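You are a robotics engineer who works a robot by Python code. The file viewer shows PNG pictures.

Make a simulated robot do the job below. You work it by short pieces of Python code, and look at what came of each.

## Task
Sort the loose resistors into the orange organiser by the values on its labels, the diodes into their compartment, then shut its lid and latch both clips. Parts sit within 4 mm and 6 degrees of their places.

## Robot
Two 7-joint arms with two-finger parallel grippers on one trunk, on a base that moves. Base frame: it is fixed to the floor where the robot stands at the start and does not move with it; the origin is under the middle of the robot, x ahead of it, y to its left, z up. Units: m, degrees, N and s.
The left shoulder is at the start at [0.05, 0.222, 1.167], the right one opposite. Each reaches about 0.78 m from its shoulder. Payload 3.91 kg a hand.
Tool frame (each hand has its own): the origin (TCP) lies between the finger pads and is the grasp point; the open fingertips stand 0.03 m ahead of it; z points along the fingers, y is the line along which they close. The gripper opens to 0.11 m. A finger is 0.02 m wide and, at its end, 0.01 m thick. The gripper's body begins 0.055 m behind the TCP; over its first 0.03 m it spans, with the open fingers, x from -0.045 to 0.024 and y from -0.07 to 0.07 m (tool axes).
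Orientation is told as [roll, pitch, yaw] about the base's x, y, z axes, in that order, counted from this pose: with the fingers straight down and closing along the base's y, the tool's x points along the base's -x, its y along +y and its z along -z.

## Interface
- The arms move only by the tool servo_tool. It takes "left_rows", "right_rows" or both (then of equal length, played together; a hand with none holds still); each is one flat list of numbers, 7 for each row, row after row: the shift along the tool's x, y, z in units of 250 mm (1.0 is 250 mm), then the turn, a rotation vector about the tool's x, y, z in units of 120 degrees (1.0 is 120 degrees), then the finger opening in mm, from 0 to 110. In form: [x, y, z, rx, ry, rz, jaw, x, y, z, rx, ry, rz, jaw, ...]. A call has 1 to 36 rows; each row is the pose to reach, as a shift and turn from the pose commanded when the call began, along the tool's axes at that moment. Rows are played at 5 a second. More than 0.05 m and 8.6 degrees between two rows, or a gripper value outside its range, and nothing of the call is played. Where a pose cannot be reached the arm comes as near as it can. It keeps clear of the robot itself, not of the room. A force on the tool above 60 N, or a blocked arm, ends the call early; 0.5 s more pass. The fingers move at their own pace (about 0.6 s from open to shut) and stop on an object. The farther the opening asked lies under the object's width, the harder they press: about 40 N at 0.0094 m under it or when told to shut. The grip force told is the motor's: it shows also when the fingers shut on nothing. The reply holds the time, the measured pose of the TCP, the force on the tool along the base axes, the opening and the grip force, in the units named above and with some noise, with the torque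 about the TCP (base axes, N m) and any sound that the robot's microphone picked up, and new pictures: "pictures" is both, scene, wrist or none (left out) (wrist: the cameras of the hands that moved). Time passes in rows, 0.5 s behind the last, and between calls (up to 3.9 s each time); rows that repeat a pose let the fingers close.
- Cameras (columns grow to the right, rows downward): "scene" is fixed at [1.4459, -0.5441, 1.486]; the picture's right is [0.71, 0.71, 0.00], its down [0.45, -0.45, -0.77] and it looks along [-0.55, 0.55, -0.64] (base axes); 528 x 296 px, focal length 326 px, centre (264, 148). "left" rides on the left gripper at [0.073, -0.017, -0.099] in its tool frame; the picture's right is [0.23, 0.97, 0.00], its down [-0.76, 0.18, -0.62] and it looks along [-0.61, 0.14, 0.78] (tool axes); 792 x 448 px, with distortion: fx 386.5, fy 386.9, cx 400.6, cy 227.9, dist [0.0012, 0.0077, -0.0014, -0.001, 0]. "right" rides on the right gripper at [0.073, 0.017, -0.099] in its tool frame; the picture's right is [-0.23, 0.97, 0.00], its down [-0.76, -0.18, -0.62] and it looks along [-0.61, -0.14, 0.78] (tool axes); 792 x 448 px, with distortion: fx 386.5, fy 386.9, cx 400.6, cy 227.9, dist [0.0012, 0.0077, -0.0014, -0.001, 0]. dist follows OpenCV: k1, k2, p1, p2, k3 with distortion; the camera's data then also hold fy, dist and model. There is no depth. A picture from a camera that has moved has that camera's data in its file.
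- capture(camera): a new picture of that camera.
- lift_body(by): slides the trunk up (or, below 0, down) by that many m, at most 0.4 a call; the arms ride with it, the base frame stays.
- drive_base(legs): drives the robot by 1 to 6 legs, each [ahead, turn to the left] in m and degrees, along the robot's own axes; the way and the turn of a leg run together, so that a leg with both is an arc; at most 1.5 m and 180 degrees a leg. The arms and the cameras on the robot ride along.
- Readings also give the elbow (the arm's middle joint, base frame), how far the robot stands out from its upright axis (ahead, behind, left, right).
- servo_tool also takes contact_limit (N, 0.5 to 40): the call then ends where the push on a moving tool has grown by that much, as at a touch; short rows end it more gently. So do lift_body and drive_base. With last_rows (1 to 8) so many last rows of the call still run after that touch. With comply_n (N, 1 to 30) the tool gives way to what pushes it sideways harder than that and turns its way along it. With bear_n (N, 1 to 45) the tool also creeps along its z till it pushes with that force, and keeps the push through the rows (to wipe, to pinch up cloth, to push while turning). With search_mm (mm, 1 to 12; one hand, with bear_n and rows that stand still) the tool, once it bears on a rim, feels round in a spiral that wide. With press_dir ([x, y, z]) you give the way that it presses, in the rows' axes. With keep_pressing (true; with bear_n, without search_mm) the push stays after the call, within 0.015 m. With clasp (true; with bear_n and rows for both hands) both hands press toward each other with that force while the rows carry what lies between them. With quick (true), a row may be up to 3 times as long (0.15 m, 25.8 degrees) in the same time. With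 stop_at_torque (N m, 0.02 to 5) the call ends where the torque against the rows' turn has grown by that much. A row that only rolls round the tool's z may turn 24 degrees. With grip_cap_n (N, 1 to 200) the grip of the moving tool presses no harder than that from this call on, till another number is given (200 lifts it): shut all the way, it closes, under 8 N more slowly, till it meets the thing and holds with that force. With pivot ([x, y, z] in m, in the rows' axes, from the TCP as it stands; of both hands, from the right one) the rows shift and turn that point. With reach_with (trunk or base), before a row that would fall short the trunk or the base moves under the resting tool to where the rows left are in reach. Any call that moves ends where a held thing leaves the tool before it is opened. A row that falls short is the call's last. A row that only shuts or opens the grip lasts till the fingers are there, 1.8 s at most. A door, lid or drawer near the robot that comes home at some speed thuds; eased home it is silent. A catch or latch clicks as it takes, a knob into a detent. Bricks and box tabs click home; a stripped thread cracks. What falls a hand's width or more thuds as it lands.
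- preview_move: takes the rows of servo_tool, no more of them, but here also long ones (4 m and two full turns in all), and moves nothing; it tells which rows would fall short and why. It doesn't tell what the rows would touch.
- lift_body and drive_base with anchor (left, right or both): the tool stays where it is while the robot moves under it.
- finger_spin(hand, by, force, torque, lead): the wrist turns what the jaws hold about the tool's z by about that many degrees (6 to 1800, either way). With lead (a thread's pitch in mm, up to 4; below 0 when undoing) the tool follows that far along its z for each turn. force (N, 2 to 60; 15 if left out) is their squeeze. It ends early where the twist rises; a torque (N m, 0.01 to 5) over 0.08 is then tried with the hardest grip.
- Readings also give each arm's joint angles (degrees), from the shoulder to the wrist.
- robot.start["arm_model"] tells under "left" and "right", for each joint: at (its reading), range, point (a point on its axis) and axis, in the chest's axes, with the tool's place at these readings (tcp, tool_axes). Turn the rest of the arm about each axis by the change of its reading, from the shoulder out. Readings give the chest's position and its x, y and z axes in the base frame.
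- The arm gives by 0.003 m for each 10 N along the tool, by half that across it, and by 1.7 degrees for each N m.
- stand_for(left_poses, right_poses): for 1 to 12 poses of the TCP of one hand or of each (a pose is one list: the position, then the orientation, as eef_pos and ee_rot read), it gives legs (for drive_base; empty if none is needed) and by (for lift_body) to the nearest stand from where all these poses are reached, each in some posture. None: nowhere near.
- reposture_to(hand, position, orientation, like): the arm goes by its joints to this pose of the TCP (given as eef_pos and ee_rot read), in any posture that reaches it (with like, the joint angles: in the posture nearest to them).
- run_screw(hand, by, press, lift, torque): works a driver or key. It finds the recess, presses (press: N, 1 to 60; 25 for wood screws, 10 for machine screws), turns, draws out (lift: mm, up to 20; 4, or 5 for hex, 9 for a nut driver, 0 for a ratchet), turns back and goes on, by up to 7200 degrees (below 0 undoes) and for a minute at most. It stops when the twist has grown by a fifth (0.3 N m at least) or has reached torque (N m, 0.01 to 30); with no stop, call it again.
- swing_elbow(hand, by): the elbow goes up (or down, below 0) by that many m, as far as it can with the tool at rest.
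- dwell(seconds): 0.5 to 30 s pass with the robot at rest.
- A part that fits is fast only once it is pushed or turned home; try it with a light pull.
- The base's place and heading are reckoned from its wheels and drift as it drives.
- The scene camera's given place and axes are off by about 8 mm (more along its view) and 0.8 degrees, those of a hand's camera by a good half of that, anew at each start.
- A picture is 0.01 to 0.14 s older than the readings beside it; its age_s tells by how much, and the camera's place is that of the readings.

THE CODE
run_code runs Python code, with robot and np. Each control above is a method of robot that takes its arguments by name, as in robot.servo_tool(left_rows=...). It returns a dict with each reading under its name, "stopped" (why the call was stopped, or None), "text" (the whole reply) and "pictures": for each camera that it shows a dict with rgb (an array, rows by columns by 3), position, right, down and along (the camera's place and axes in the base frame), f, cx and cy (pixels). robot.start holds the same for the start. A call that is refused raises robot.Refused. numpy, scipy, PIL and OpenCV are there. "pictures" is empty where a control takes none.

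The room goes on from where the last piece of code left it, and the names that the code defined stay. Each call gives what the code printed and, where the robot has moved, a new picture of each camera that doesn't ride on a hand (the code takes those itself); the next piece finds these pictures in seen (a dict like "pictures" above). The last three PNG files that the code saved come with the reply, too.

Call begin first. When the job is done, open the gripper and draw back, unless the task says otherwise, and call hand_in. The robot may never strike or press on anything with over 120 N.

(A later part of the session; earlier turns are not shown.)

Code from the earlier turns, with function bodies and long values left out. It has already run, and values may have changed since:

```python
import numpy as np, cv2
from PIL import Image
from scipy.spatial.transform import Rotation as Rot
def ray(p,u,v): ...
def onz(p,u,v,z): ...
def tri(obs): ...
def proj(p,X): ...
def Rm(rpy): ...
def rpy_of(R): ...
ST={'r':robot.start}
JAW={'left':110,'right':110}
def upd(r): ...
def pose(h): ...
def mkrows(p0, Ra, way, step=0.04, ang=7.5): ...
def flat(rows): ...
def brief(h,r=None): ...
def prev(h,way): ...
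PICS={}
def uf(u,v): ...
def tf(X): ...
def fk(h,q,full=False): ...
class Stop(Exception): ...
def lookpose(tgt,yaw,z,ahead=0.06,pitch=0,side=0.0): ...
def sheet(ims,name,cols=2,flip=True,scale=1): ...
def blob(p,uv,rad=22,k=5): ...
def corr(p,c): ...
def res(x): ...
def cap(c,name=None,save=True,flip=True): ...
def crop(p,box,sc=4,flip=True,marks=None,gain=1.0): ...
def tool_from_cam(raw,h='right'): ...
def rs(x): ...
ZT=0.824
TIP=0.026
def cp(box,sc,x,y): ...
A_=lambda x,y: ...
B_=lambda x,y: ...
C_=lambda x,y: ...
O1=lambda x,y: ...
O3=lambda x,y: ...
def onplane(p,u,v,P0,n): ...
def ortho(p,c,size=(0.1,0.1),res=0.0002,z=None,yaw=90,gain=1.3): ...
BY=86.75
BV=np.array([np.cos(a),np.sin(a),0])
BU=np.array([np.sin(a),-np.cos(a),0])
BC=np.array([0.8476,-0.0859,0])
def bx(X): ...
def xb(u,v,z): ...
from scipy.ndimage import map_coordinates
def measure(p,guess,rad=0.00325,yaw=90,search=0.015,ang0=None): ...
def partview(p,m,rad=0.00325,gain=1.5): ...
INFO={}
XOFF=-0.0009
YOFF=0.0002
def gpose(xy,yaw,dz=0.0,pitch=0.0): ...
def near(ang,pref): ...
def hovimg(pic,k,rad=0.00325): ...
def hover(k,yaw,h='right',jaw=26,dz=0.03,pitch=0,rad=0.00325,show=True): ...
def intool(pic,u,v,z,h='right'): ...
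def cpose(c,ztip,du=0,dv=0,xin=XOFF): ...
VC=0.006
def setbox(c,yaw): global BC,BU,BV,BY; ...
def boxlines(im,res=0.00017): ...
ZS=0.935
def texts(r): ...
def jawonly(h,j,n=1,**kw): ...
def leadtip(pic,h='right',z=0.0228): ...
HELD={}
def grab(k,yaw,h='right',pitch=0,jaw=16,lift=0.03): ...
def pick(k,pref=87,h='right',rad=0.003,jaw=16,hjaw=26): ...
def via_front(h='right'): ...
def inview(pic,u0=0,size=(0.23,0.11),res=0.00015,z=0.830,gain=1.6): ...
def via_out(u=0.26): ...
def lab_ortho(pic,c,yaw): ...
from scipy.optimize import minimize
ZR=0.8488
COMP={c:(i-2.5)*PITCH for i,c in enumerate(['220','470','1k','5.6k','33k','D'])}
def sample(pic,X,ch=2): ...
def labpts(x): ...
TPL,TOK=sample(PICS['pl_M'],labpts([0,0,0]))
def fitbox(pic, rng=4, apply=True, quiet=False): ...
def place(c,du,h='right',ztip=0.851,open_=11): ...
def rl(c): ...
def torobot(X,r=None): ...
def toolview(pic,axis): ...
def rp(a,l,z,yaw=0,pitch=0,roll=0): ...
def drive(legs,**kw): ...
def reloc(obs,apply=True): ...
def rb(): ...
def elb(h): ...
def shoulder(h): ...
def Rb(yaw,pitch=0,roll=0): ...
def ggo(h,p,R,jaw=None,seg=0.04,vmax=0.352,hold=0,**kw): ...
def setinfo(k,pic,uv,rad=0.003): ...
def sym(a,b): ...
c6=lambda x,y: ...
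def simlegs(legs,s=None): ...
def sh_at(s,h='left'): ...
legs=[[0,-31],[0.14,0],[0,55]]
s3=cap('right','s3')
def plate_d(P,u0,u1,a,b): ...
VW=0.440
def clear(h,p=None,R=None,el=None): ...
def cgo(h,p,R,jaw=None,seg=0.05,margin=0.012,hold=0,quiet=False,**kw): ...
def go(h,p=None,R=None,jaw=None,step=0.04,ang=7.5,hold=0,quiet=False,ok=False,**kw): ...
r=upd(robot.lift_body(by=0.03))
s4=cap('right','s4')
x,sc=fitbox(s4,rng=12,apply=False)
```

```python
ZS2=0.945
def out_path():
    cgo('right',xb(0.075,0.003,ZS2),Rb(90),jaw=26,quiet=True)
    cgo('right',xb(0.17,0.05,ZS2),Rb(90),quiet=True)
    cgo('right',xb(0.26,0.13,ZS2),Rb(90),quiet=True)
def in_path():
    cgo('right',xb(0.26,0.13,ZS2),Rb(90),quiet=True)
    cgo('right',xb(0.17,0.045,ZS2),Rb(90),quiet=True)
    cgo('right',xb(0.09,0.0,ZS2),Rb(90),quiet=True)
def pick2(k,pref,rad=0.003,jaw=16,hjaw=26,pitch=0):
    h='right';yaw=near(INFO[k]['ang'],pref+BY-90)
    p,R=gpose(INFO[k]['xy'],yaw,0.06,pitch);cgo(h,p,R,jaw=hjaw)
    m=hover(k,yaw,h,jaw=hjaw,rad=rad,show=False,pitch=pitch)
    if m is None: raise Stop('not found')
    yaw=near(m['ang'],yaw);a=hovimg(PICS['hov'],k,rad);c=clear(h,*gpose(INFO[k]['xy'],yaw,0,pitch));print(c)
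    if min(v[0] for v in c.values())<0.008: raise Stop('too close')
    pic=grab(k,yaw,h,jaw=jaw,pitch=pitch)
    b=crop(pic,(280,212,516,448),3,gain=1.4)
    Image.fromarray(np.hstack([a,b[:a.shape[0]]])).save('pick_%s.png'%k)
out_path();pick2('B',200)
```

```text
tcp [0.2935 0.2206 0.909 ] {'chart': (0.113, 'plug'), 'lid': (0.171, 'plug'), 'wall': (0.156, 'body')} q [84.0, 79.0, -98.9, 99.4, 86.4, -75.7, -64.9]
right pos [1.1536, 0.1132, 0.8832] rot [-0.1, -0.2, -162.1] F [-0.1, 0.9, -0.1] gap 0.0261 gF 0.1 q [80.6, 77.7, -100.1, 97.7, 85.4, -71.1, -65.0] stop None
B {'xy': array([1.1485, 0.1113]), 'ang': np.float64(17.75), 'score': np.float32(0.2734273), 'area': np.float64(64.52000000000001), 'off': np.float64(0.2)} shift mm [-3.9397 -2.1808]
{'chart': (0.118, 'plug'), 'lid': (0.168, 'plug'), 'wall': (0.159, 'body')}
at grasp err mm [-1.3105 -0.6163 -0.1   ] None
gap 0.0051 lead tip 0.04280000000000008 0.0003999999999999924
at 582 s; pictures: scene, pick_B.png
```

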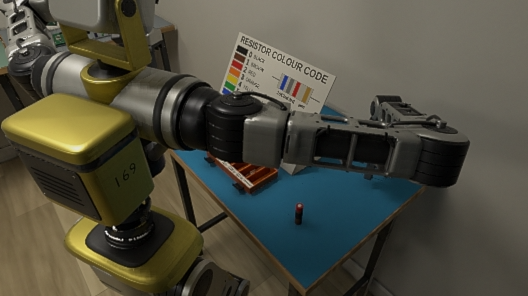

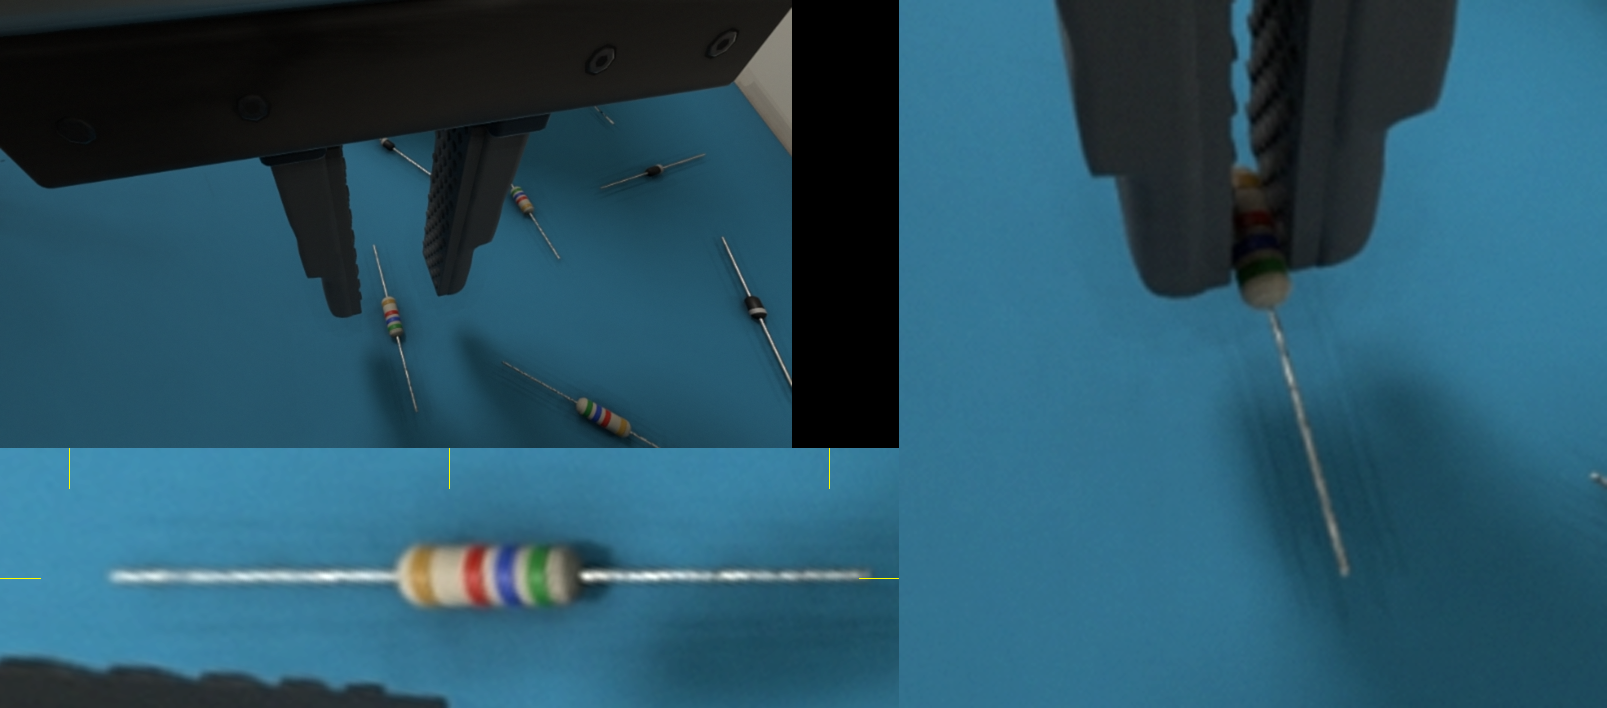

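```python
def measure(p,guess,rad=0.003,yaw=90,search=0.015,ang0=None):
    res=0.0002
    im,X=ortho(p,guess,size=(0.11,0.11),res=res,z=ZT+rad,yaw=90,gain=1)
    w=cv2.GaussianBlur(im.astype(np.float32),(0,0),1.0);s=(w[...,0]+4)/(w[...,2]+4);s2=(w[...,1]+4)/(w[...,2]+4)
    bgB=np.median(w[200:350,200:350,2])
    m=((s>0.7)|(s2<0.58)|((w[...,2]<0.3*bgB)&(s>0.5))).astype(np.uint8)
    m=cv2.morphologyEx(m,cv2.MORPH_CLOSE,cv2.getStructuringElement(cv2.MORPH_ELLIPSE,(11,11)))
    m=cv2.morphologyEx(m,cv2.MORPH_OPEN,cv2.getStructuringElement(cv2.MORPH_ELLIPSE,(17,17)))
    n,lab,st,ce=cv2.connectedComponentsWithStats(m);c0=(im.shape[0]-1)/2;best=None
    for i in range(1,n):
        d=np.linalg.norm(ce[i]-c0)*res;A=st[i,4]*(res*1000)**2
        if d<search and 25<A<260 and (best is None or d<best[0]): best=(d,ce[i],A)
    if best is None: return None
    c=best[1]
    sc=np.clip(s,0,0.9);rid=np.clip(sc-cv2.morphologyEx(sc,cv2.MORPH_OPEN,np.ones((15,15),np.uint8)),0,0.3)
    t=np.concatenate([np.arange(-36,-11,0.4),np.arange(11,36,0.4)])/1000/res
    bs=(-1,0,0)
    for a in (np.arange(0,180,0.5) if ang0 is None else np.arange(ang0-15,ang0+15,0.25)):
        d=np.array([np.cos(np.radians(a)),-np.sin(np.radians(a))]);nn=np.array([-d[1],d[0]])
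        for o in np.arange(-6,6.1,1):
            P=c+o*nn+t[:,None]*d;v=map_coordinates(rid,[P[:,1],P[:,0]],order=1).mean()
            if v>bs[0]: bs=(v,a,o)
    v,a,o=bs;d=np.array([np.cos(np.radians(a)),-np.sin(np.radians(a))]);nn=np.array([-d[1],d[0]])
    c2=c+o*nn;ends=[]
    for sg in(-1,1):
        tt=np.arange(14,50,0.2);P=c2+sg*(tt/1000/res)[:,None]*d;pr=map_coordinates(rid,[P[:,1],P[:,0]],order=1)
        thr=0.4*np.median(pr[:70]);cum=np.cumsum(np.minimum(pr,2*thr)-thr);ends.append(sg*tt[cum.argmax()])
    Lg=ends[1]-ends[0];sh=(ends[0]+ends[1])/2
    if abs(Lg-76)<2.0: c2=c2+d*sh/1000/res
    xy=np.array([guess[0]+(c2[0]-c0)*res,guess[1]-(c2[1]-c0)*res])
    return dict(xy=xy,ang=float(a%180),score=round(float(v),2),area=round(float(best[2])),length=round(float(Lg),1),sh=round(float(sh),1))
print(measure(PICS['hov'],INFO['B']['xy']),INFO['B']['xy'])
print(intool(PICS['held'],402.5,313.5,0.0228),intool(PICS['held'],280+(1345-899)/3-.5,212+574/3-.5,0.0228))
import inspect
def place(c,du,h='right',ztip=0.851,open_=11,dvv=0.0):
    xin=HELD[h]['xin'];k=HELD[h]['k']
    if abs(xin-XOFF)>0.0065: raise Stop('held off centre')
    p,R=pose(h)
    if p[2]<ZS-0.005: go(h,[p[0],p[1],ZS],R,quiet=True)
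    p,R=cpose(c,ZS-TIP,du,dv=-0.008,xin=xin);go(h,p,R,quiet=True)
    p,R=cpose(c,0.860,du,dv=-0.008-max(xin,0),xin=xin);go(h,p,R,step=0.015,hold=4,quiet=True)
    pic=cap(h,'pl',save=False);x,sc=fitbox(pic,apply=False)
    if sc<0.7 or np.abs(x[:2]).max()>4: raise Stop('box fit')
    setbox(BC+BU*x[0]/1000+BV*(x[1]/1000+COMP[c]*np.radians(x[2])*0.5),BY+x[2]*0.5)
    p,R=cpose(c,0.856,du,dvv,xin=xin);r=go(h,p,R,step=0.004,hold=2,quiet=True)
    p,R=cpose(c,ztip,du,dvv,xin=xin);r=go(h,p,R,step=0.003,hold=2,contact_limit=3,ok=True,quiet=True)
    for i in range(2):
        e=pose(h)[0]-p
        if np.linalg.norm(e[:2])>0.001 and not r['stopped']: r=go(h,p,R,step=0.003,hold=2,contact_limit=3,ok=True,quiet=True)
    e=pose(h)[0]-p
    print('release err mm u,v,z',np.array([e@BU,e@BV,e[2]])*1000,r['stopped'],clear(h))
    jawonly(h,open_,3)
    p,R=cpose(c,0.90,du,dv=-0.0);go(h,p,R,step=0.012,quiet=True)
    p,R=cpose(c,0.905,0,dv=-0.012);go(h,p,R,jaw=70,hold=3,quiet=True)
    pic=cap(h,'pl_'+k,save=False)
    Image.fromarray(crop(pic,(130,170,700,448),2,gain=1.5)).save('placed_%s.png'%k)
p,R=pose('right');cgo('right',[p[0],p[1],ZS2],R,quiet=True);in_path()
place('5.6k',-0.0055)
```

```text
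{'xy': array([1.1523, 0.1127]), 'ang': 17.5, 'score': 0.3, 'area': 112, 'length': 76.6, 'sh': 0.3} [1.1485 0.1113]
[0.0138 0.0008 0.0228] [0.0424 0.0005 0.0228]
box shift u,v mm, deg [ 0.5789 -1.2533 -0.0677] ncc 0.97
release err mm u,v,z [-0.0779 -0.7504 -0.3   ] stopped in row 4 (right hand): the force on the tool changed by as much as was asked; the commanded pose now lies on the row's line, as far along as the tool got {'chart': (0.078, 'plug'), 'lid': (0.03, 'plug'), 'wall': (0.262, 'fore0.00')}
at 604 s; pictures: scene, placed_B.png
```

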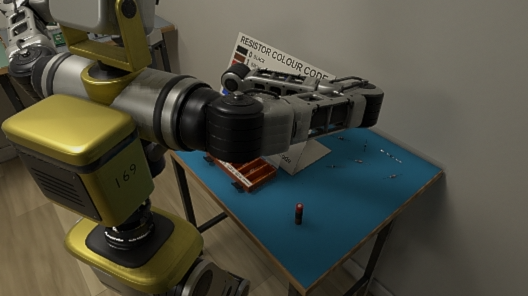

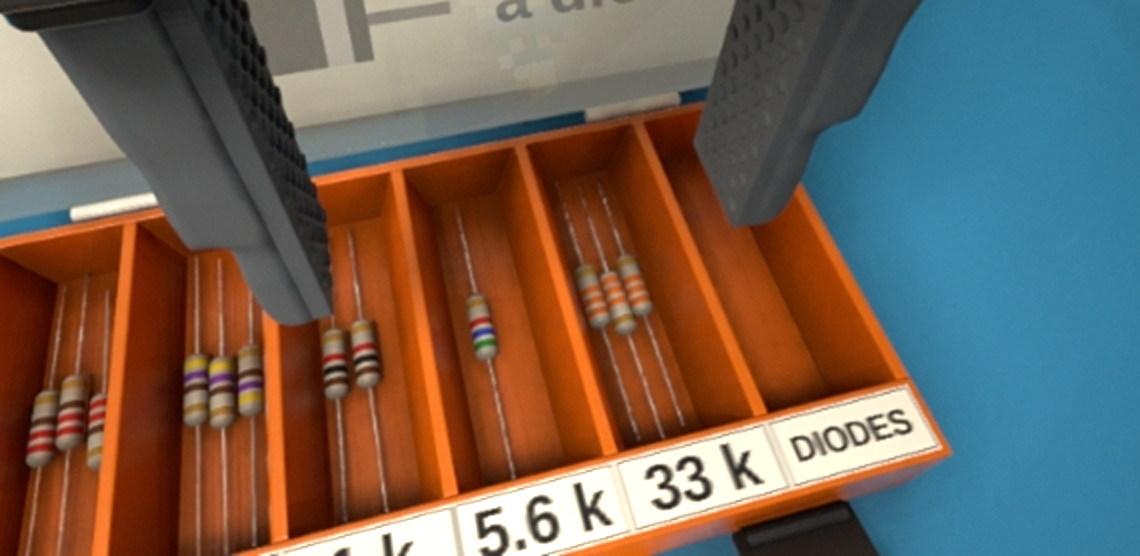

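```python
out_path();pick2('C',80)
```

```text
tcp [0.3216 0.303  0.9101] {'chart': (0.118, 'cam'), 'lid': (0.199, 'cam'), 'wall': (0.087, 'plug')} q [75.8, 69.3, -86.4, 74.2, 87.9, -79.3, 54.9]
right pos [1.1861, 0.1905, 0.8825] rot [0.0, -0.1, 62.1] F [0.9, -0.1, -0.3] gap 0.0269 gF 0.0 q [72.3, 68.3, -87.0, 73.1, 87.5, -75.2, 54.9] stop None
C {'xy': array([1.1845, 0.191 ]), 'ang': 63.5, 'score': 0.28, 'area': 112, 'length': 76.6, 'sh': -0.1} shift mm [-1.6545 -1.3687]
{'chart': (0.126, 'cam'), 'lid': (0.186, 'cam'), 'wall': (0.09, 'plug')}
at grasp err mm [ 0.6083 -0.124  -0.3   ] None
gap 0.0051 lead tip 0.035200000000000065 0.0004999999999999918
at 623 s; pictures: scene, pick_C.png
```

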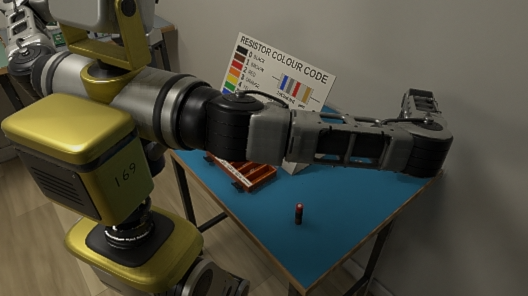

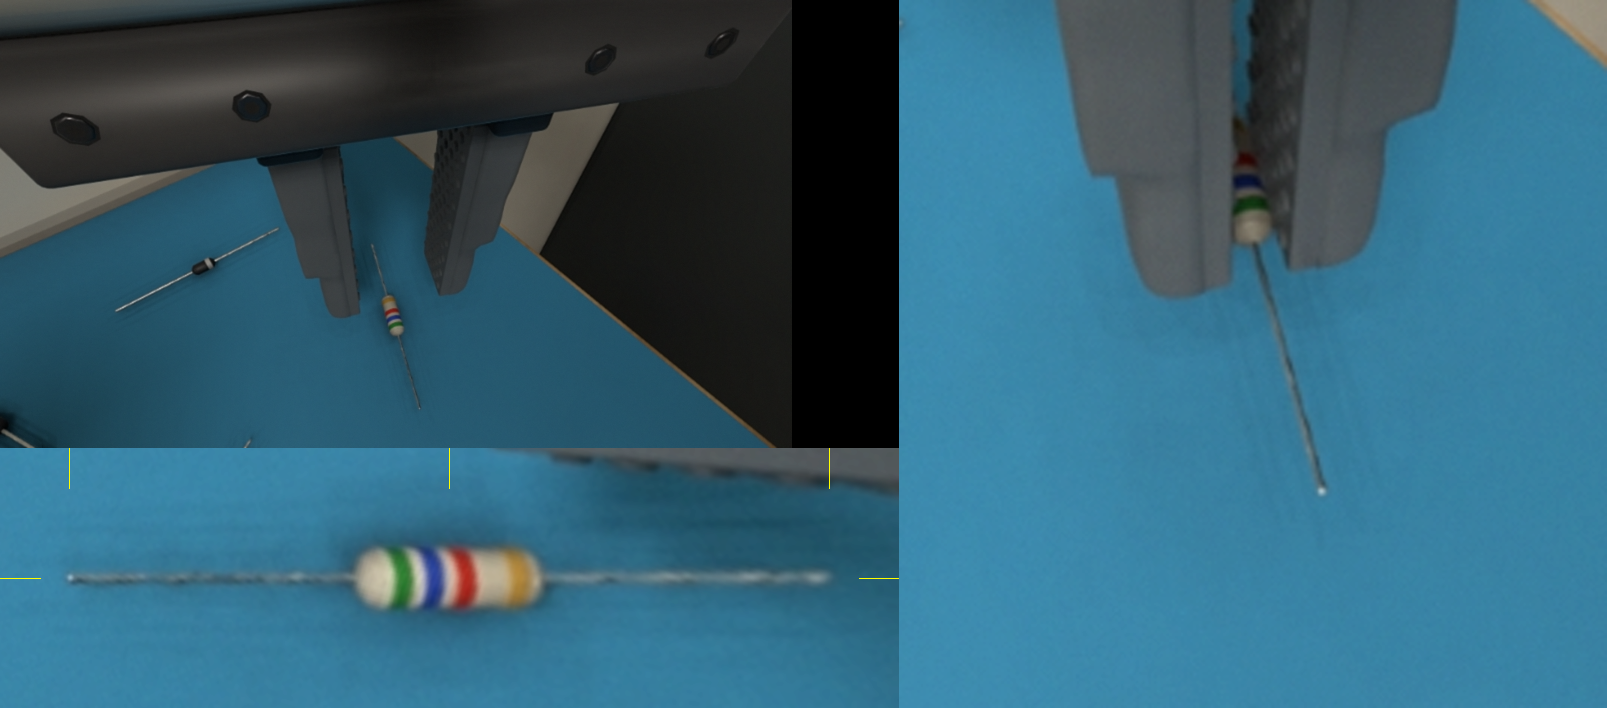

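```python
hC=PICS['hov'];setinfo('d3',hC,(203,266),rad=0.004)
print('back edge',bx(onz(hC,*uf(0,254),ZT)),bx(onz(hC,*uf(250,170),ZT)))
def up():
    p,R=pose('right');cgo('right',[p[0],p[1],ZS2],R,quiet=True)
up();in_path();place('5.6k',0.001,ztip=0.852)
out_path();cgo('right',xb(0.28,0.22,0.93),Rb(180),quiet=True);pick2('D',200)
```

```text
d3 {'xy': array([1.1347, 0.2664]), 'ang': 174.0, 'score': 0.3, 'area': 51, 'length': 75.8, 'sh': 0.3} [0.2663 0.3737] rel ang 176.82969663420482
back edge [0.193  0.4447 0.824 ] [0.3125 0.4233 0.824 ]
box shift u,v mm, deg [-5.606   0.5972  0.0296] ncc 0.97
Traceback (most recent call last):
  File "code83", line 6, in <module>
    up();in_path();place('5.6k',0.001,ztip=0.852)
                   ~~~~~^^^^^^^^^^^^^^^^^^^^^^^^^
  File "code81", line 44, in place
    if sc<0.7 or np.abs(x[:2]).max()>4: raise Stop('box fit')
                                        ^^^^^^^^^^^^^^^^^^^^^
Stop: box fit
at 635 s; pictures: scene
```

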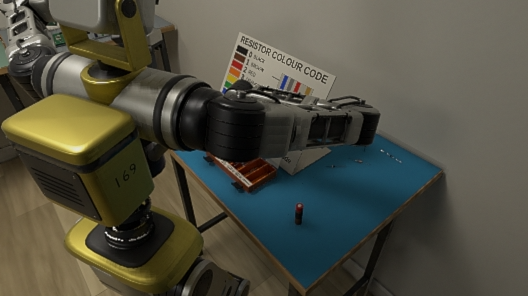

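```python
fitbox(PICS['pl_B'],rng=8,apply=False);fitbox(PICS['s4'],rng=8,apply=False)
pic=cap('right','chk');fitbox(pic,rng=8,apply=False);brief('right')
for nm,q,uv in(('s4',s4,(707,272)),):print(nm,bx(onz(q,*uf(*uv),ZT)))
```

```text
box shift u,v mm, deg [-5.5702  1.3326 -0.0425] ncc 0.99
box shift u,v mm, deg [-0.5516  1.2734  0.0302] ncc 0.98
box shift u,v mm, deg [-5.6103  0.6005  0.0342] ncc 0.97
right pos [0.869, -0.1009, 0.8851] rot [0.2, 0.2, 87.1] F [0.2, -0.2, 1.1] gap 0.0051 gF 12.1 q [67.1, 34.7, -90.1, 125.3, 67.2, -89.9, 115.5] stop None
s4 [ 0.2213 -0.0183  0.824 ]
at 635 s; pictures: chk.png
```

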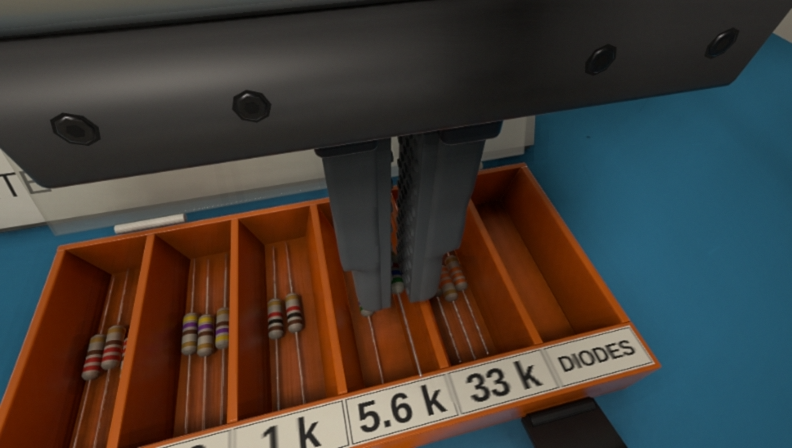

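```python
def fitz(pic,x0):
    def sc(x):
        X=labpts(x[:3]);X[:,2]+=x[3]/1000;v,ok=sample(pic,X);ok&=TOK
        return -np.corrcoef(v[ok],TPL[ok])[0,1]
    x0=np.array([*x0,0]);o=minimize(sc,x0,method='Nelder-Mead',options=dict(initial_simplex=np.vstack([x0,x0+np.diag([.5,.5,.3,1.5])]),xatol=0.02,fatol=1e-6));return o.x,-o.fun
for k in ('chk','pl_B','s4'): print(k,fitz(PICS[k],fitbox(PICS[k],rng=8,apply=False,quiet=True)[0]))
print(clear('right'),elb('right'),bx(shoulder('right')))
```

```text
chk (array([-5.8093,  0.3587,  0.0596,  0.93  ]), np.float64(0.9726700832427724))
pl_B (array([-5.6223,  1.3038, -0.0392,  0.1338]), np.float64(0.9853002386331896))
s4 (array([-0.5609,  1.2638,  0.0283, -0.0059]), np.float64(0.982781913170021))
{'chart': (0.096, 'plug'), 'lid': (0.047, 'plug'), 'wall': (0.273, 'fore0.00')} [0.2872 0.1013 1.083 ] [ 0.2476 -0.1754  1.1815]
at 635 s; pictures: none, as the robot has not moved
```

```python
fitbox(pic,rng=8)
CU1=0.139
def clear(h,p=None,R=None,el=None):
    if p is None: p,R=pose(h)
    sg=1 if h=='right' else -1;pts=[];nm=[]
    for z in np.arange(-0.19,-0.10,0.02): pts.append([*(p+R@[0,0,z]),0.038]);nm.append('wrist')
    for x in(-0.024,0.024):
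        for y in np.linspace(-0.056,0.056,5):
            for z in(-0.055,-0.102): pts.append([*(p+R@[x,y,z]),0.002]);nm.append('body')
    pts.append([*(p+R@[-0.033,0,-0.075]),0.02]);nm.append('plug')
    pts.append([*(p+R@[0.08,0.017*sg,-0.116]),0.026]);nm.append('cam')
    el=np.array(ST['r'][h+'_elbow']) if el is None else el;w=p+R@[0,0,-0.19]
    for t,r_ in[(0,0.066),(0.15,0.058),(0.3,0.05),(0.45,0.04),(0.6,0.036),(0.75,0.036),(0.9,0.036)]: pts.append([*(el+(w-el)*t),r_]);nm.append('fore%.2f'%t)
    pts=np.array(pts);P=np.array([bx(q) for q in pts[:,:3]]);out={}
    for n,d in dict(chart=plate_d(P,-0.289,CU1,(0.085,0.824),(0.231,1.092)),lid=plate_d(P,-0.107,0.107,(0.055,0.852),(0.10,0.96)),wall=VW-P[:,1]).items():
        d=d-pts[:,3];i=d.argmin();out[n]=(round(float(d[i]),3),nm[i])
    return out
def place(c,du,h='right',ztip=0.853,open_=11,dvv=0.0,direct=False):
    xin=HELD[h]['xin'];k=HELD[h]['k']
    if abs(xin-XOFF)>0.0065: raise Stop('held off centre')
    if not direct:
        p,R=cpose(c,ZS-TIP,du,dv=-0.008,xin=xin);go(h,p,R,quiet=True)
    p,R=cpose(c,0.862,du,dv=-0.008-max(xin,0),xin=xin);go(h,p,R,step=0.012,hold=4,quiet=True)
    pic=cap(h,'pl',save=False);x,sc=fitbox(pic,apply=False)
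    if sc<0.7 or np.abs(x[:2]).max()>4: raise Stop('box fit')
    setbox(BC+BU*x[0]/1000+BV*(x[1]/1000+COMP[c]*np.radians(x[2])*0.5),BY+x[2]*0.5)
    p,R=cpose(c,0.858,du,dvv,xin=xin);r=go(h,p,R,step=0.004,hold=2,quiet=True)
    p,R=cpose(c,ztip,du,dvv,xin=xin);r=go(h,p,R,step=0.002,hold=2,contact_limit=3,ok=True,quiet=True);print(' z',pose(h)[0][2]-TIP)
    for i in range(2):
        e=pose(h)[0]-p
        if np.linalg.norm(e[:2])>0.001 and not r['stopped']: r=go(h,p,R,step=0.003,hold=2,contact_limit=3,ok=True,quiet=True);print(' z',pose(h)[0][2]-TIP)
    e=pose(h)[0]-p
    print('release err mm u,v,z',np.array([e@BU,e@BV,e[2]])*1000,r['stopped'],clear(h))
    if r['stopped']:
        go(h,p+[0,0,0.004],R,hold=2);raise Stop('touched before release')
    jawonly(h,open_,3)
    p,R=cpose(c,0.90,du,dv=-0.0);go(h,p,R,step=0.012,quiet=True)
    p,R=cpose(c,0.905,0,dv=-0.012);go(h,p,R,jaw=70,hold=3,quiet=True)
    pic=cap(h,'pl_'+k,save=False);fitbox(pic,apply=False)
    Image.fromarray(crop(pic,(130,170,700,448),2,gain=1.5)).save('placed_%s.png'%k)
place('5.6k',0.001,direct=True)
```

```text
box shift u,v mm, deg [-5.6103  0.6005  0.0342] ncc 0.97
box shift u,v mm, deg [-0.2844 -0.4543 -0.0758] ncc 0.98
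 z 0.8528
 z 0.8522
 z 0.8537
release err mm u,v,z [ 0.4254 -1.5389  0.7   ] None {'chart': (0.087, 'plug'), 'lid': (0.039, 'plug'), 'wall': (0.272, 'fore0.00')}
box shift u,v mm, deg [0.1153 0.0718 0.036 ] ncc 0.99
at 643 s; pictures: scene, placed_C.png
```

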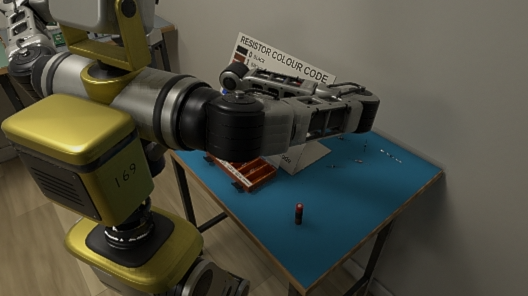

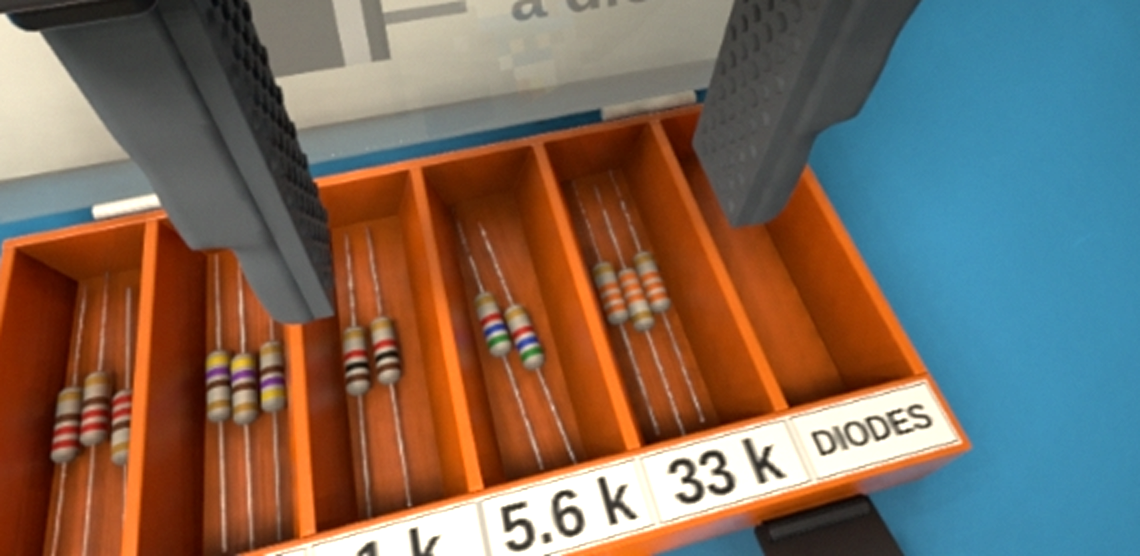

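```python
out_path();cgo('right',xb(0.28,0.22,0.93),Rb(180),quiet=True);pick2('D',200)
hD=PICS['hov']
Image.fromarray(inview(PICS['pl_C'],0.01,size=(0.13,0.095),res=0.00013)).save('a.png')
```

```text
tcp [0.2237 0.2824 0.9102] {'chart': (0.06, 'wrist'), 'lid': (0.165, 'body'), 'wall': (0.095, 'body')} q [70.9, 60.7, -79.3, 82.6, 81.1, -82.5, -65.2]
right pos [1.0834, 0.1785, 0.8813] rot [0.2, 0.2, -161.1] F [0.6, 0.1, 0.3] gap 0.026 gF 0.2 q [67.9, 59.2, -79.9, 79.6, 80.5, -79.4, -66.5] stop None
D {'xy': array([1.082, 0.177]), 'ang': 19.0, 'score': 0.3, 'area': 112, 'length': 77.0, 'sh': -0.1} shift mm [-0.1374 -0.7348]
{'chart': (0.072, 'wrist'), 'lid': (0.166, 'body'), 'wall': (0.095, 'body')}
at grasp err mm [-0.9525 -0.2673 -0.6   ] None
gap 0.0054 lead tip 0.037200000000000066 0.0004999999999999918
at 664 s; pictures: scene, pick_D.png, a.png
```

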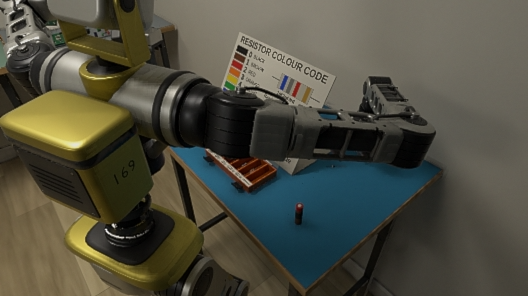

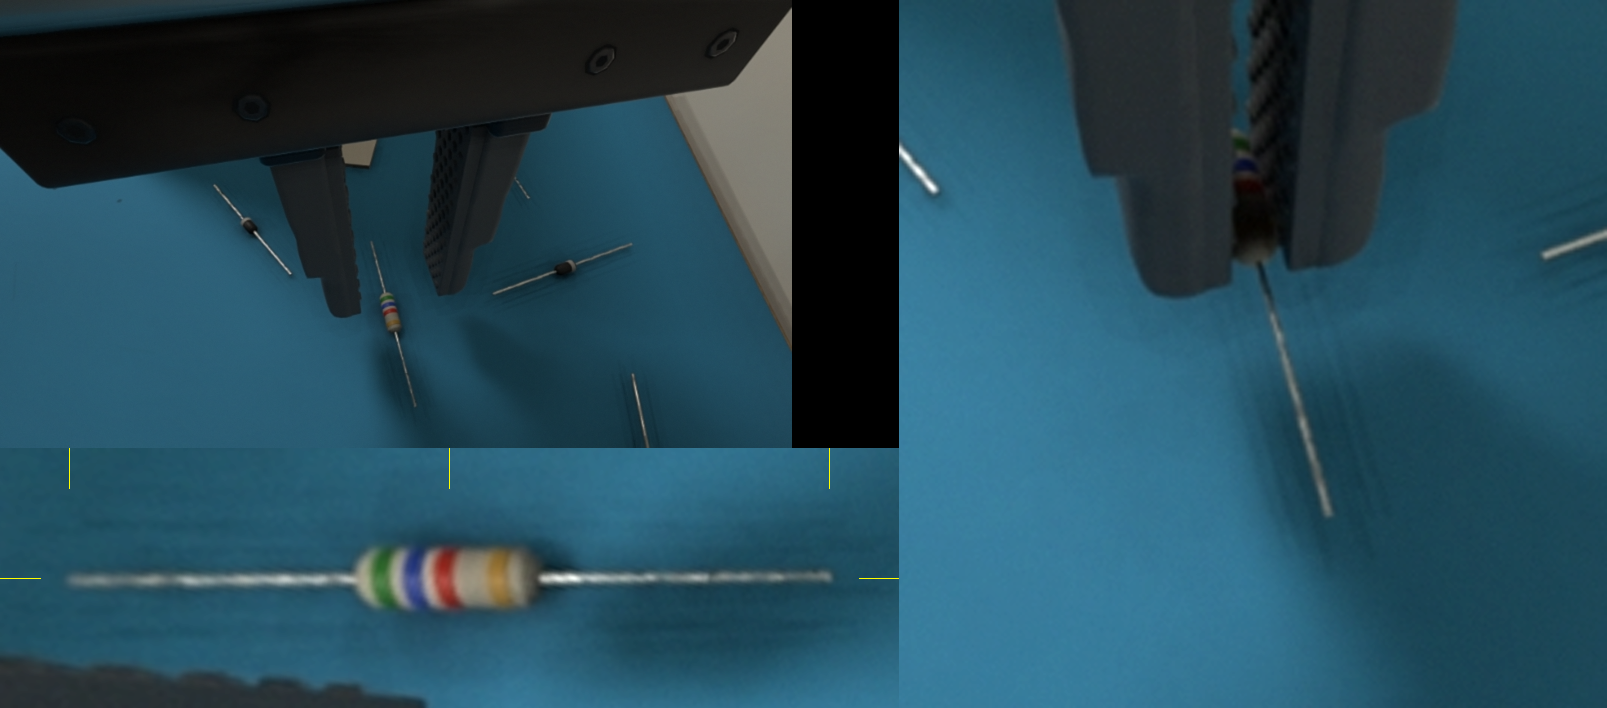

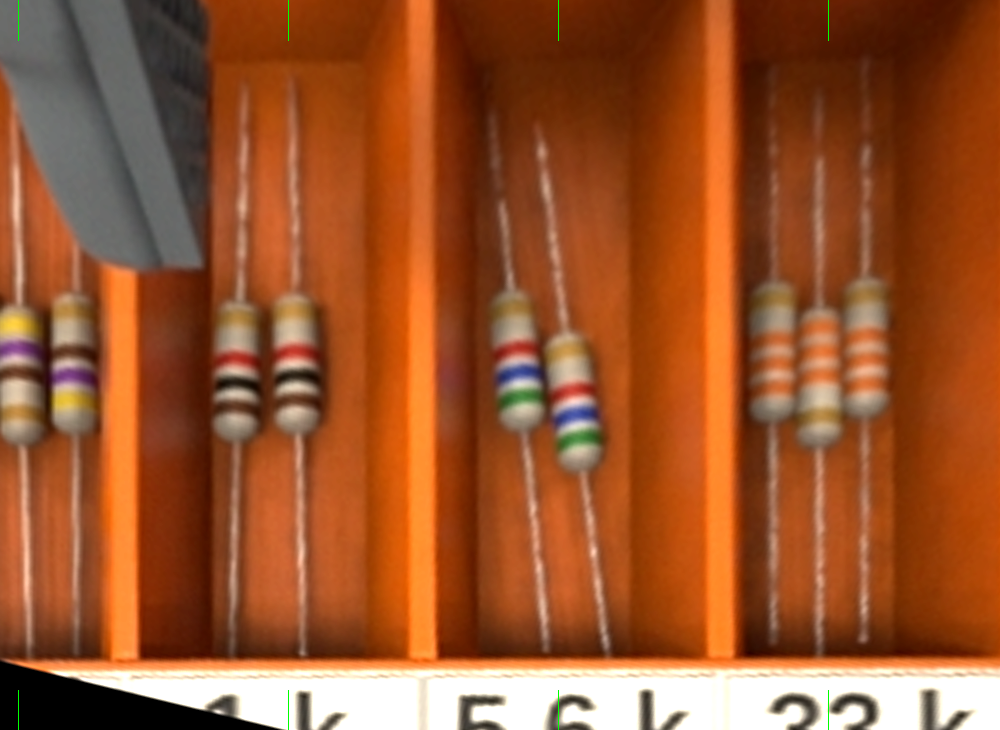

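```python
setinfo('d2',hD,(565,268),rad=0.004);setinfo('d1',hD,(249,225),rad=0.004)
print('back edge',bx(onz(hD,*uf(790,350),ZT)),bx(onz(hD,*uf(668,97),ZT)),'foot',bx(onz(hD,*uf(371,167),ZT)))
up();cgo('right',xb(0.28,0.22,ZS2),Rb(160),quiet=True);in_path();place('5.6k',0.0078,dvv=-0.001)
Image.fromarray(inview(PICS['pl_D'],0.01,size=(0.13,0.095),res=0.00013)).save('a.png')
```

```text
d2 {'xy': array([1.053 , 0.2549]), 'ang': 115.5, 'score': 0.3, 'area': 55, 'length': 76.2, 'sh': -0.1} [0.1911 0.3581] rel ang 118.33341041425729
d1 {'xy': array([1.0426, 0.1024]), 'ang': 47.0, 'score': 0.3, 'area': 50, 'length': 76.8, 'sh': 0.4} [0.1882 0.2053] rel ang 49.83341041425729
back edge [0.2154 0.4432 0.824 ] [0.0373 0.4489 0.824 ] foot [0.1347 0.2579 0.824 ]
box shift u,v mm, deg [-0.4109 -0.1502  0.0516] ncc 0.98
 z 0.8533
release err mm u,v,z [-0.5625 -0.2382  0.3   ] None {'chart': (0.085, 'plug'), 'lid': (0.036, 'plug'), 'wall': (0.282, 'fore0.00')}
box shift u,v mm, deg [-0.0657 -0.1419  0.0148] ncc 0.99
at 684 s; pictures: scene, placed_D.png, a.png
```

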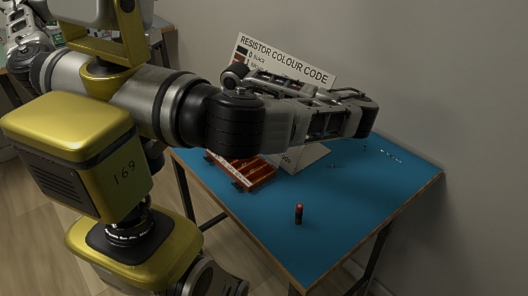

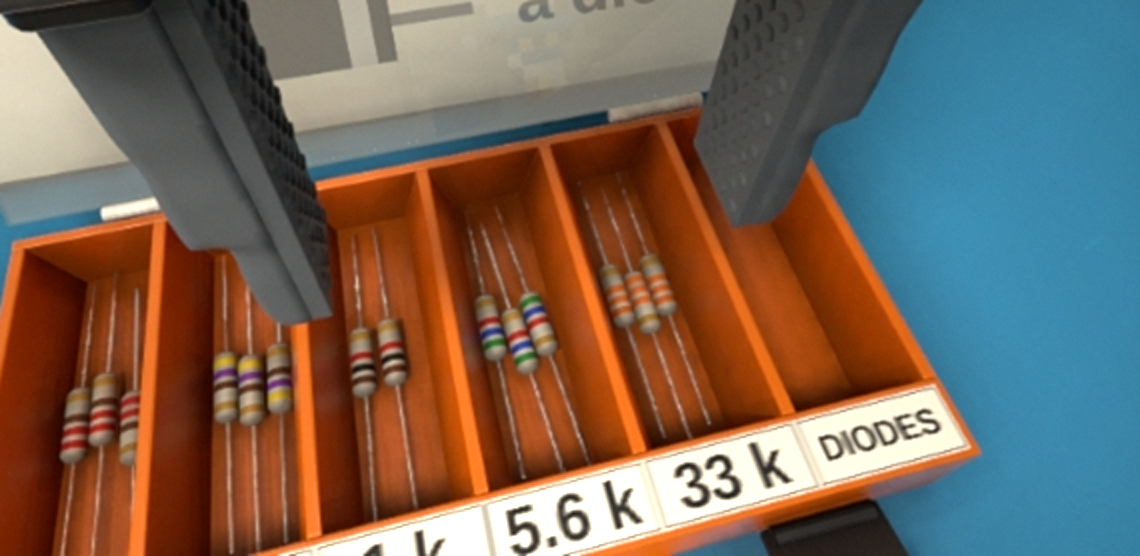

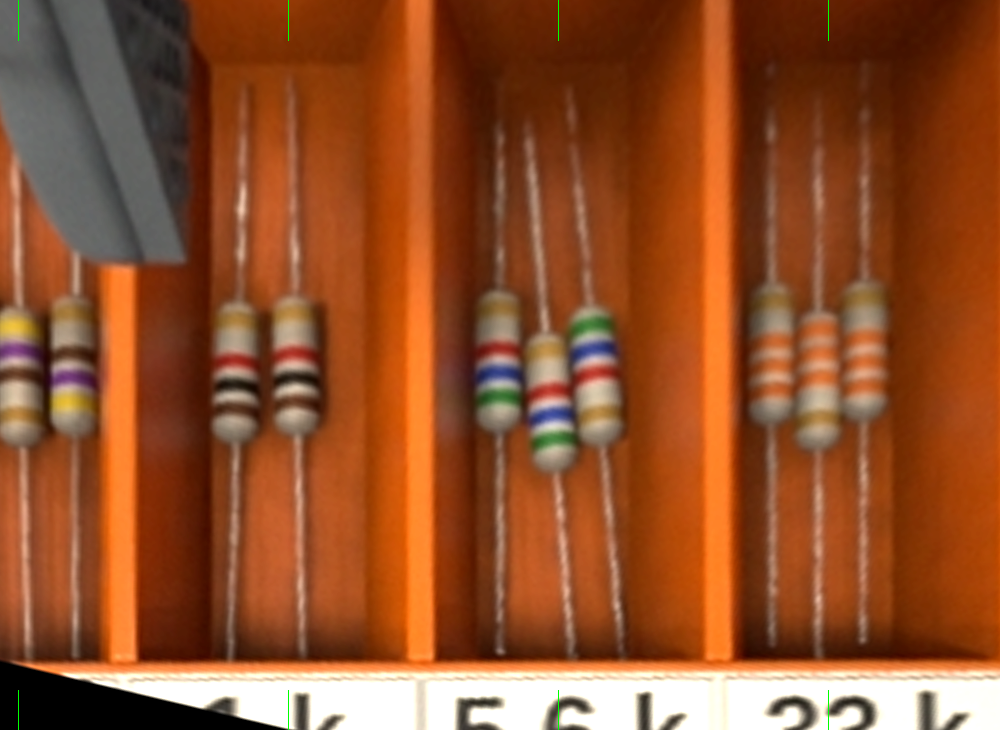

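```python
VW=0.443
out_path();cgo('right',xb(0.28,0.22,0.93),Rb(180),quiet=True)
cgo('right',xb(0.24,0.30,0.90),Rb(203))
cgo('right',xb(0.18,0.325,0.895),Rb(203),jaw=40,seg=0.03,hold=3);e1=cap('right','e1')
```

```text
tcp [0.2402 0.3004 0.8995] {'chart': (0.085, 'wrist'), 'lid': (0.191, 'body'), 'wall': (0.079, 'body')} q [69.6, 59.3, -78.7, 75.7, 81.6, -81.4, -72.2]
tcp [0.1816 0.3247 0.8953] {'chart': (0.057, 'fore0.90'), 'lid': (0.178, 'body'), 'wall': (0.055, 'body')} q [71.3, 47.3, -78.5, 64.3, 79.7, -82.5, -72.2]
at 699 s; pictures: scene, e1.png
```

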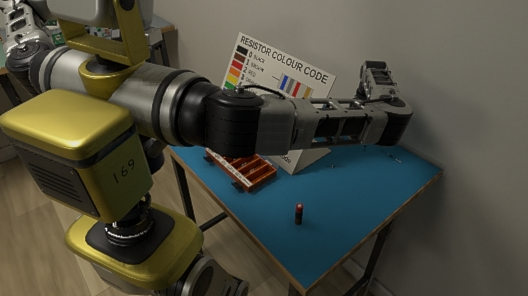

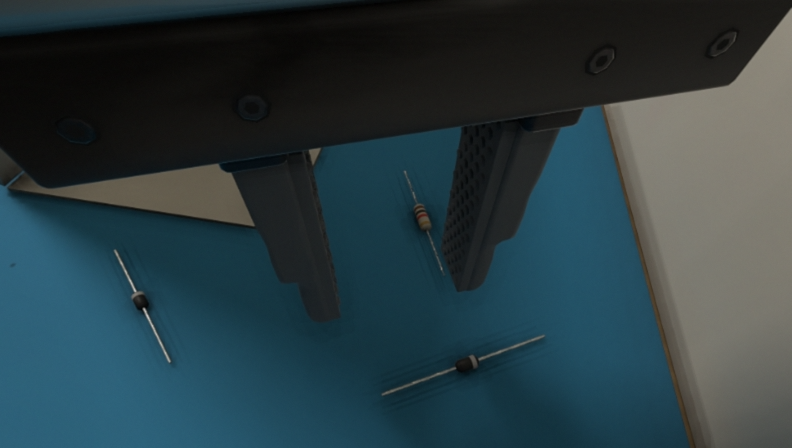

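```python
setinfo('E',e1,(422,217))
print('chart bottom corner',bx(onz(e1,*uf(5,187),ZT+0.003)),'foot',bx(onz(e1,*uf(255,226),ZT)))
def pred_elbow(h,p,R):
    s_=shoulder(h);e=np.array(ST['r'][h+'_elbow']);p0,R0_=pose(h);w0=p0+R0_@[0,0,-0.19];w=p+R@[0,0,-0.19]
    a,b=np.linalg.norm(e-s_),np.linalg.norm(w0-e);d=np.linalg.norm(w-s_);n=(w-s_)/d
    n0=(w0-s_)/np.linalg.norm(w0-s_);o=(e-s_)-n0*((e-s_)@n0);o-=n*(o@n);o/=np.linalg.norm(o)
    x=(a*a-b*b+d*d)/(2*d);return s_+n*x+o*np.sqrt(max(a*a-x*x,0))
yaw=INFO['E']['ang']+180
for pt_ in(0,-4,-7,-10):
    for dz in(0.025,0):
        p,R=gpose(INFO['E']['xy'],yaw,dz,pt_);print(pt_,dz,clear('right',p,R,pred_elbow('right',p,R)))
```

```text
E {'xy': array([0.9747, 0.2302]), 'ang': 20.5, 'score': 0.3, 'area': 134, 'length': 77.0, 'sh': -0.1} [0.1146 0.3296] rel ang 23.30760899483259
chart bottom corner [0.1335 0.0851 0.827 ] foot [0.1344 0.2394 0.824 ]
0 0.025 {'chart': (0.015, 'fore0.60'), 'lid': (0.159, 'fore0.30'), 'wall': (0.05, 'body')}
0 0 {'chart': (0.015, 'fore0.60'), 'lid': (0.144, 'fore0.30'), 'wall': (0.05, 'body')}
-4 0.025 {'chart': (0.025, 'fore0.75'), 'lid': (0.165, 'fore0.30'), 'wall': (0.046, 'body')}
-4 0 {'chart': (0.026, 'fore0.60'), 'lid': (0.151, 'fore0.30'), 'wall': (0.046, 'body')}
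-7 0.025 {'chart': (0.032, 'fore0.75'), 'lid': (0.169, 'fore0.30'), 'wall': (0.044, 'body')}
-7 0 {'chart': (0.033, 'fore0.60'), 'lid': (0.155, 'fore0.30'), 'wall': (0.044, 'body')}
-10 0.025 {'chart': (0.04, 'fore0.75'), 'lid': (0.173, 'fore0.30'), 'wall': (0.041, 'body')}
-10 0 {'chart': (0.041, 'fore0.60'), 'lid': (0.159, 'fore0.30'), 'wall': (0.041, 'body')}
at 699 s; pictures: none, as the robot has not moved
```

```python
PT=-7
p,R=gpose(INFO['E']['xy'],yaw,0.028,PT);cgo('right',p,R,jaw=24,seg=0.02,margin=0.02)
m=hover('E',yaw,jaw=24,rad=0.003,show=False,pitch=PT,dz=0.026);print(clear('right'))
yaw=near(m['ang'],yaw);a=hovimg(PICS['hov'],'E',0.003)
pic=grab('E',yaw,'right',jaw=16,pitch=PT,lift=0.025);print(clear('right'))
Image.fromarray(np.hstack([a,crop(pic,(280,212,516,448),3,gain=1.6)[:a.shape[0]]])).save('pick_E.png')
cgo('right',xb(0.20,0.325,0.885),Rb(203,PT),seg=0.03)
```

```text
tcp [0.1169 0.3318 0.8783] {'chart': (0.03, 'fore0.60'), 'lid': (0.166, 'fore0.30'), 'wall': (0.044, 'body')} q [71.7, 37.3, -78.6, 52.7, 85.1, -79.3, -74.9]
right pos [0.9785, 0.2325, 0.8798] rot [-0.2, -7.1, -159.4] F [-0.6, 0.4, -0.1] gap 0.0238 gF 0.1 q [71.6, 37.6, -78.4, 52.9, 85.1, -79.3, -75.0] stop None
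E {'xy': array([0.9749, 0.2315]), 'ang': 20.25, 'score': 0.3, 'area': 121, 'length': 76.0, 'sh': 0.0} shift mm [0.2043 1.2818]
{'chart': (0.031, 'fore0.75'), 'lid': (0.168, 'fore0.30'), 'wall': (0.043, 'body')}
at grasp err mm [-0.491  -0.7544  0.9234] stopped in row 4 (right hand): the force on the tool changed by as much as was asked; the commanded pose now lies on the row's line, as far along as the tool got
gap 0.0052 lead tip 0.037200000000000066 0.00019999999999999272
{'chart': (0.032, 'fore0.60'), 'lid': (0.166, 'fore0.30'), 'wall': (0.042, 'body')}
tcp [0.2005 0.325  0.885 ] {'chart': (0.09, 'fore0.90'), 'lid': (0.193, 'body'), 'wall': (0.05, 'body')} q [68.4, 50.1, -75.0, 61.7, 85.6, -80.5, -78.6]
at 712 s; pictures: scene, pick_E.png
```

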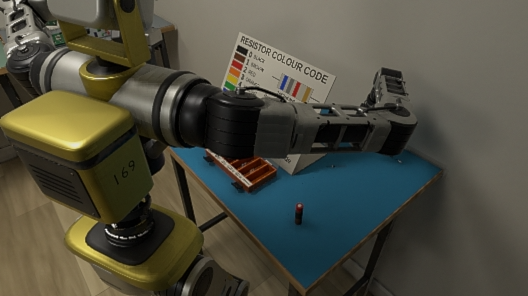

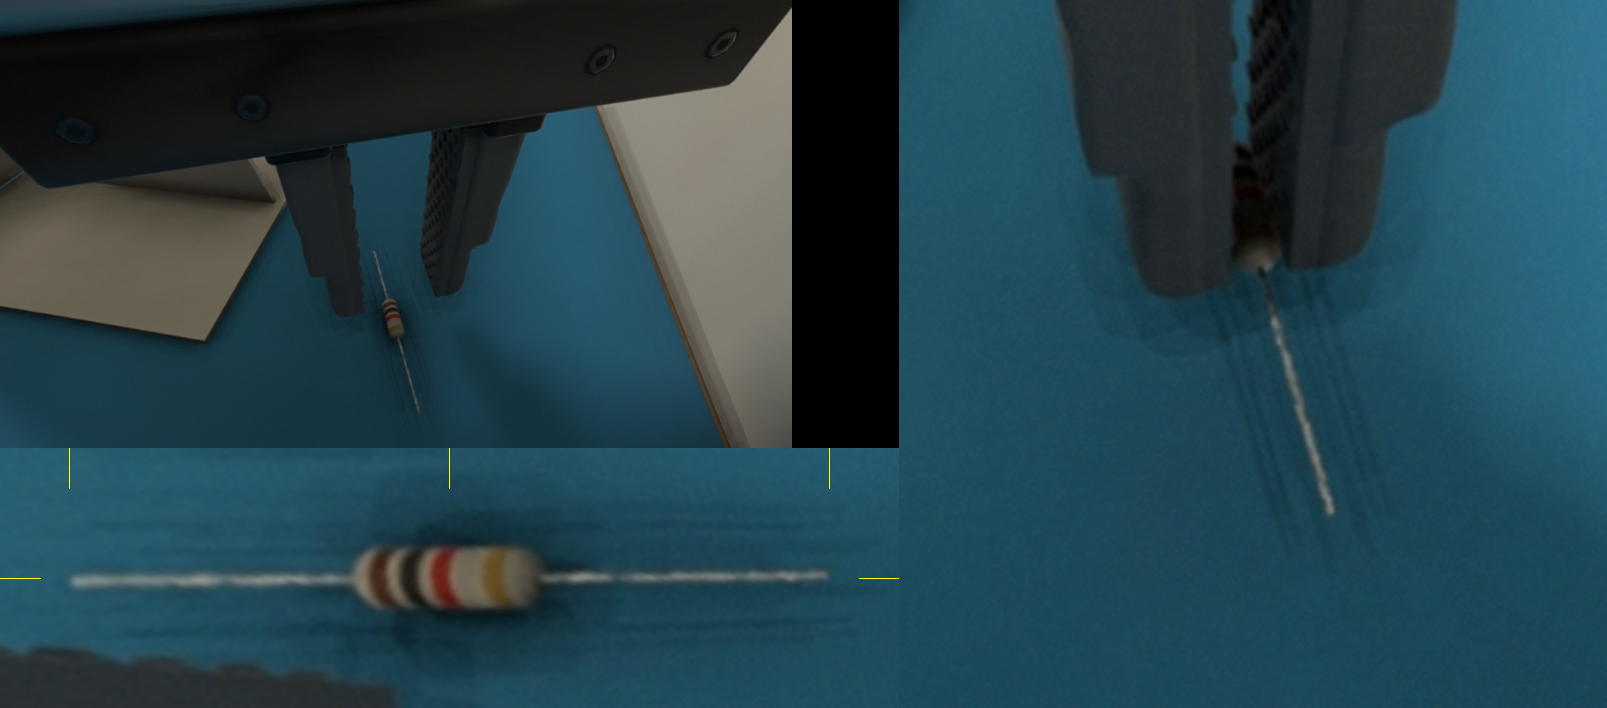

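```python
PP=0
def cpose(c,ztip,du=0,dv=0,xin=XOFF):
    R=Rm([0,PP,BY]);return xb(COMP[c]+du,VC+dv,ztip+0.0095*abs(np.sin(np.radians(PP))))-R@np.array([xin,YOFF,TIP]),R
cgo('right',xb(0.28,0.24,0.93),Rb(190),quiet=True);in_path()
PP=PT;HELD['right']['xin']=0.0005
place('1k',0.0072,ztip=0.8525)
PP=0
Image.fromarray(inview(PICS['pl_E'],-0.01,size=(0.13,0.095),res=0.00013)).save('a.png')
```

```text
box shift u,v mm, deg [ 0.3743 -0.0416  0.0313] ncc 0.98
 z 0.8553
 z 0.853
 z 0.8513
release err mm u,v,z [-0.2673  0.4671 -2.2249] None {'chart': (0.085, 'fore0.15'), 'lid': (0.045, 'plug'), 'wall': (0.28, 'fore0.00')}
box shift u,v mm, deg [-0.1832  0.3597  0.025 ] ncc 0.99
at 734 s; pictures: scene, placed_E.png, a.png
```

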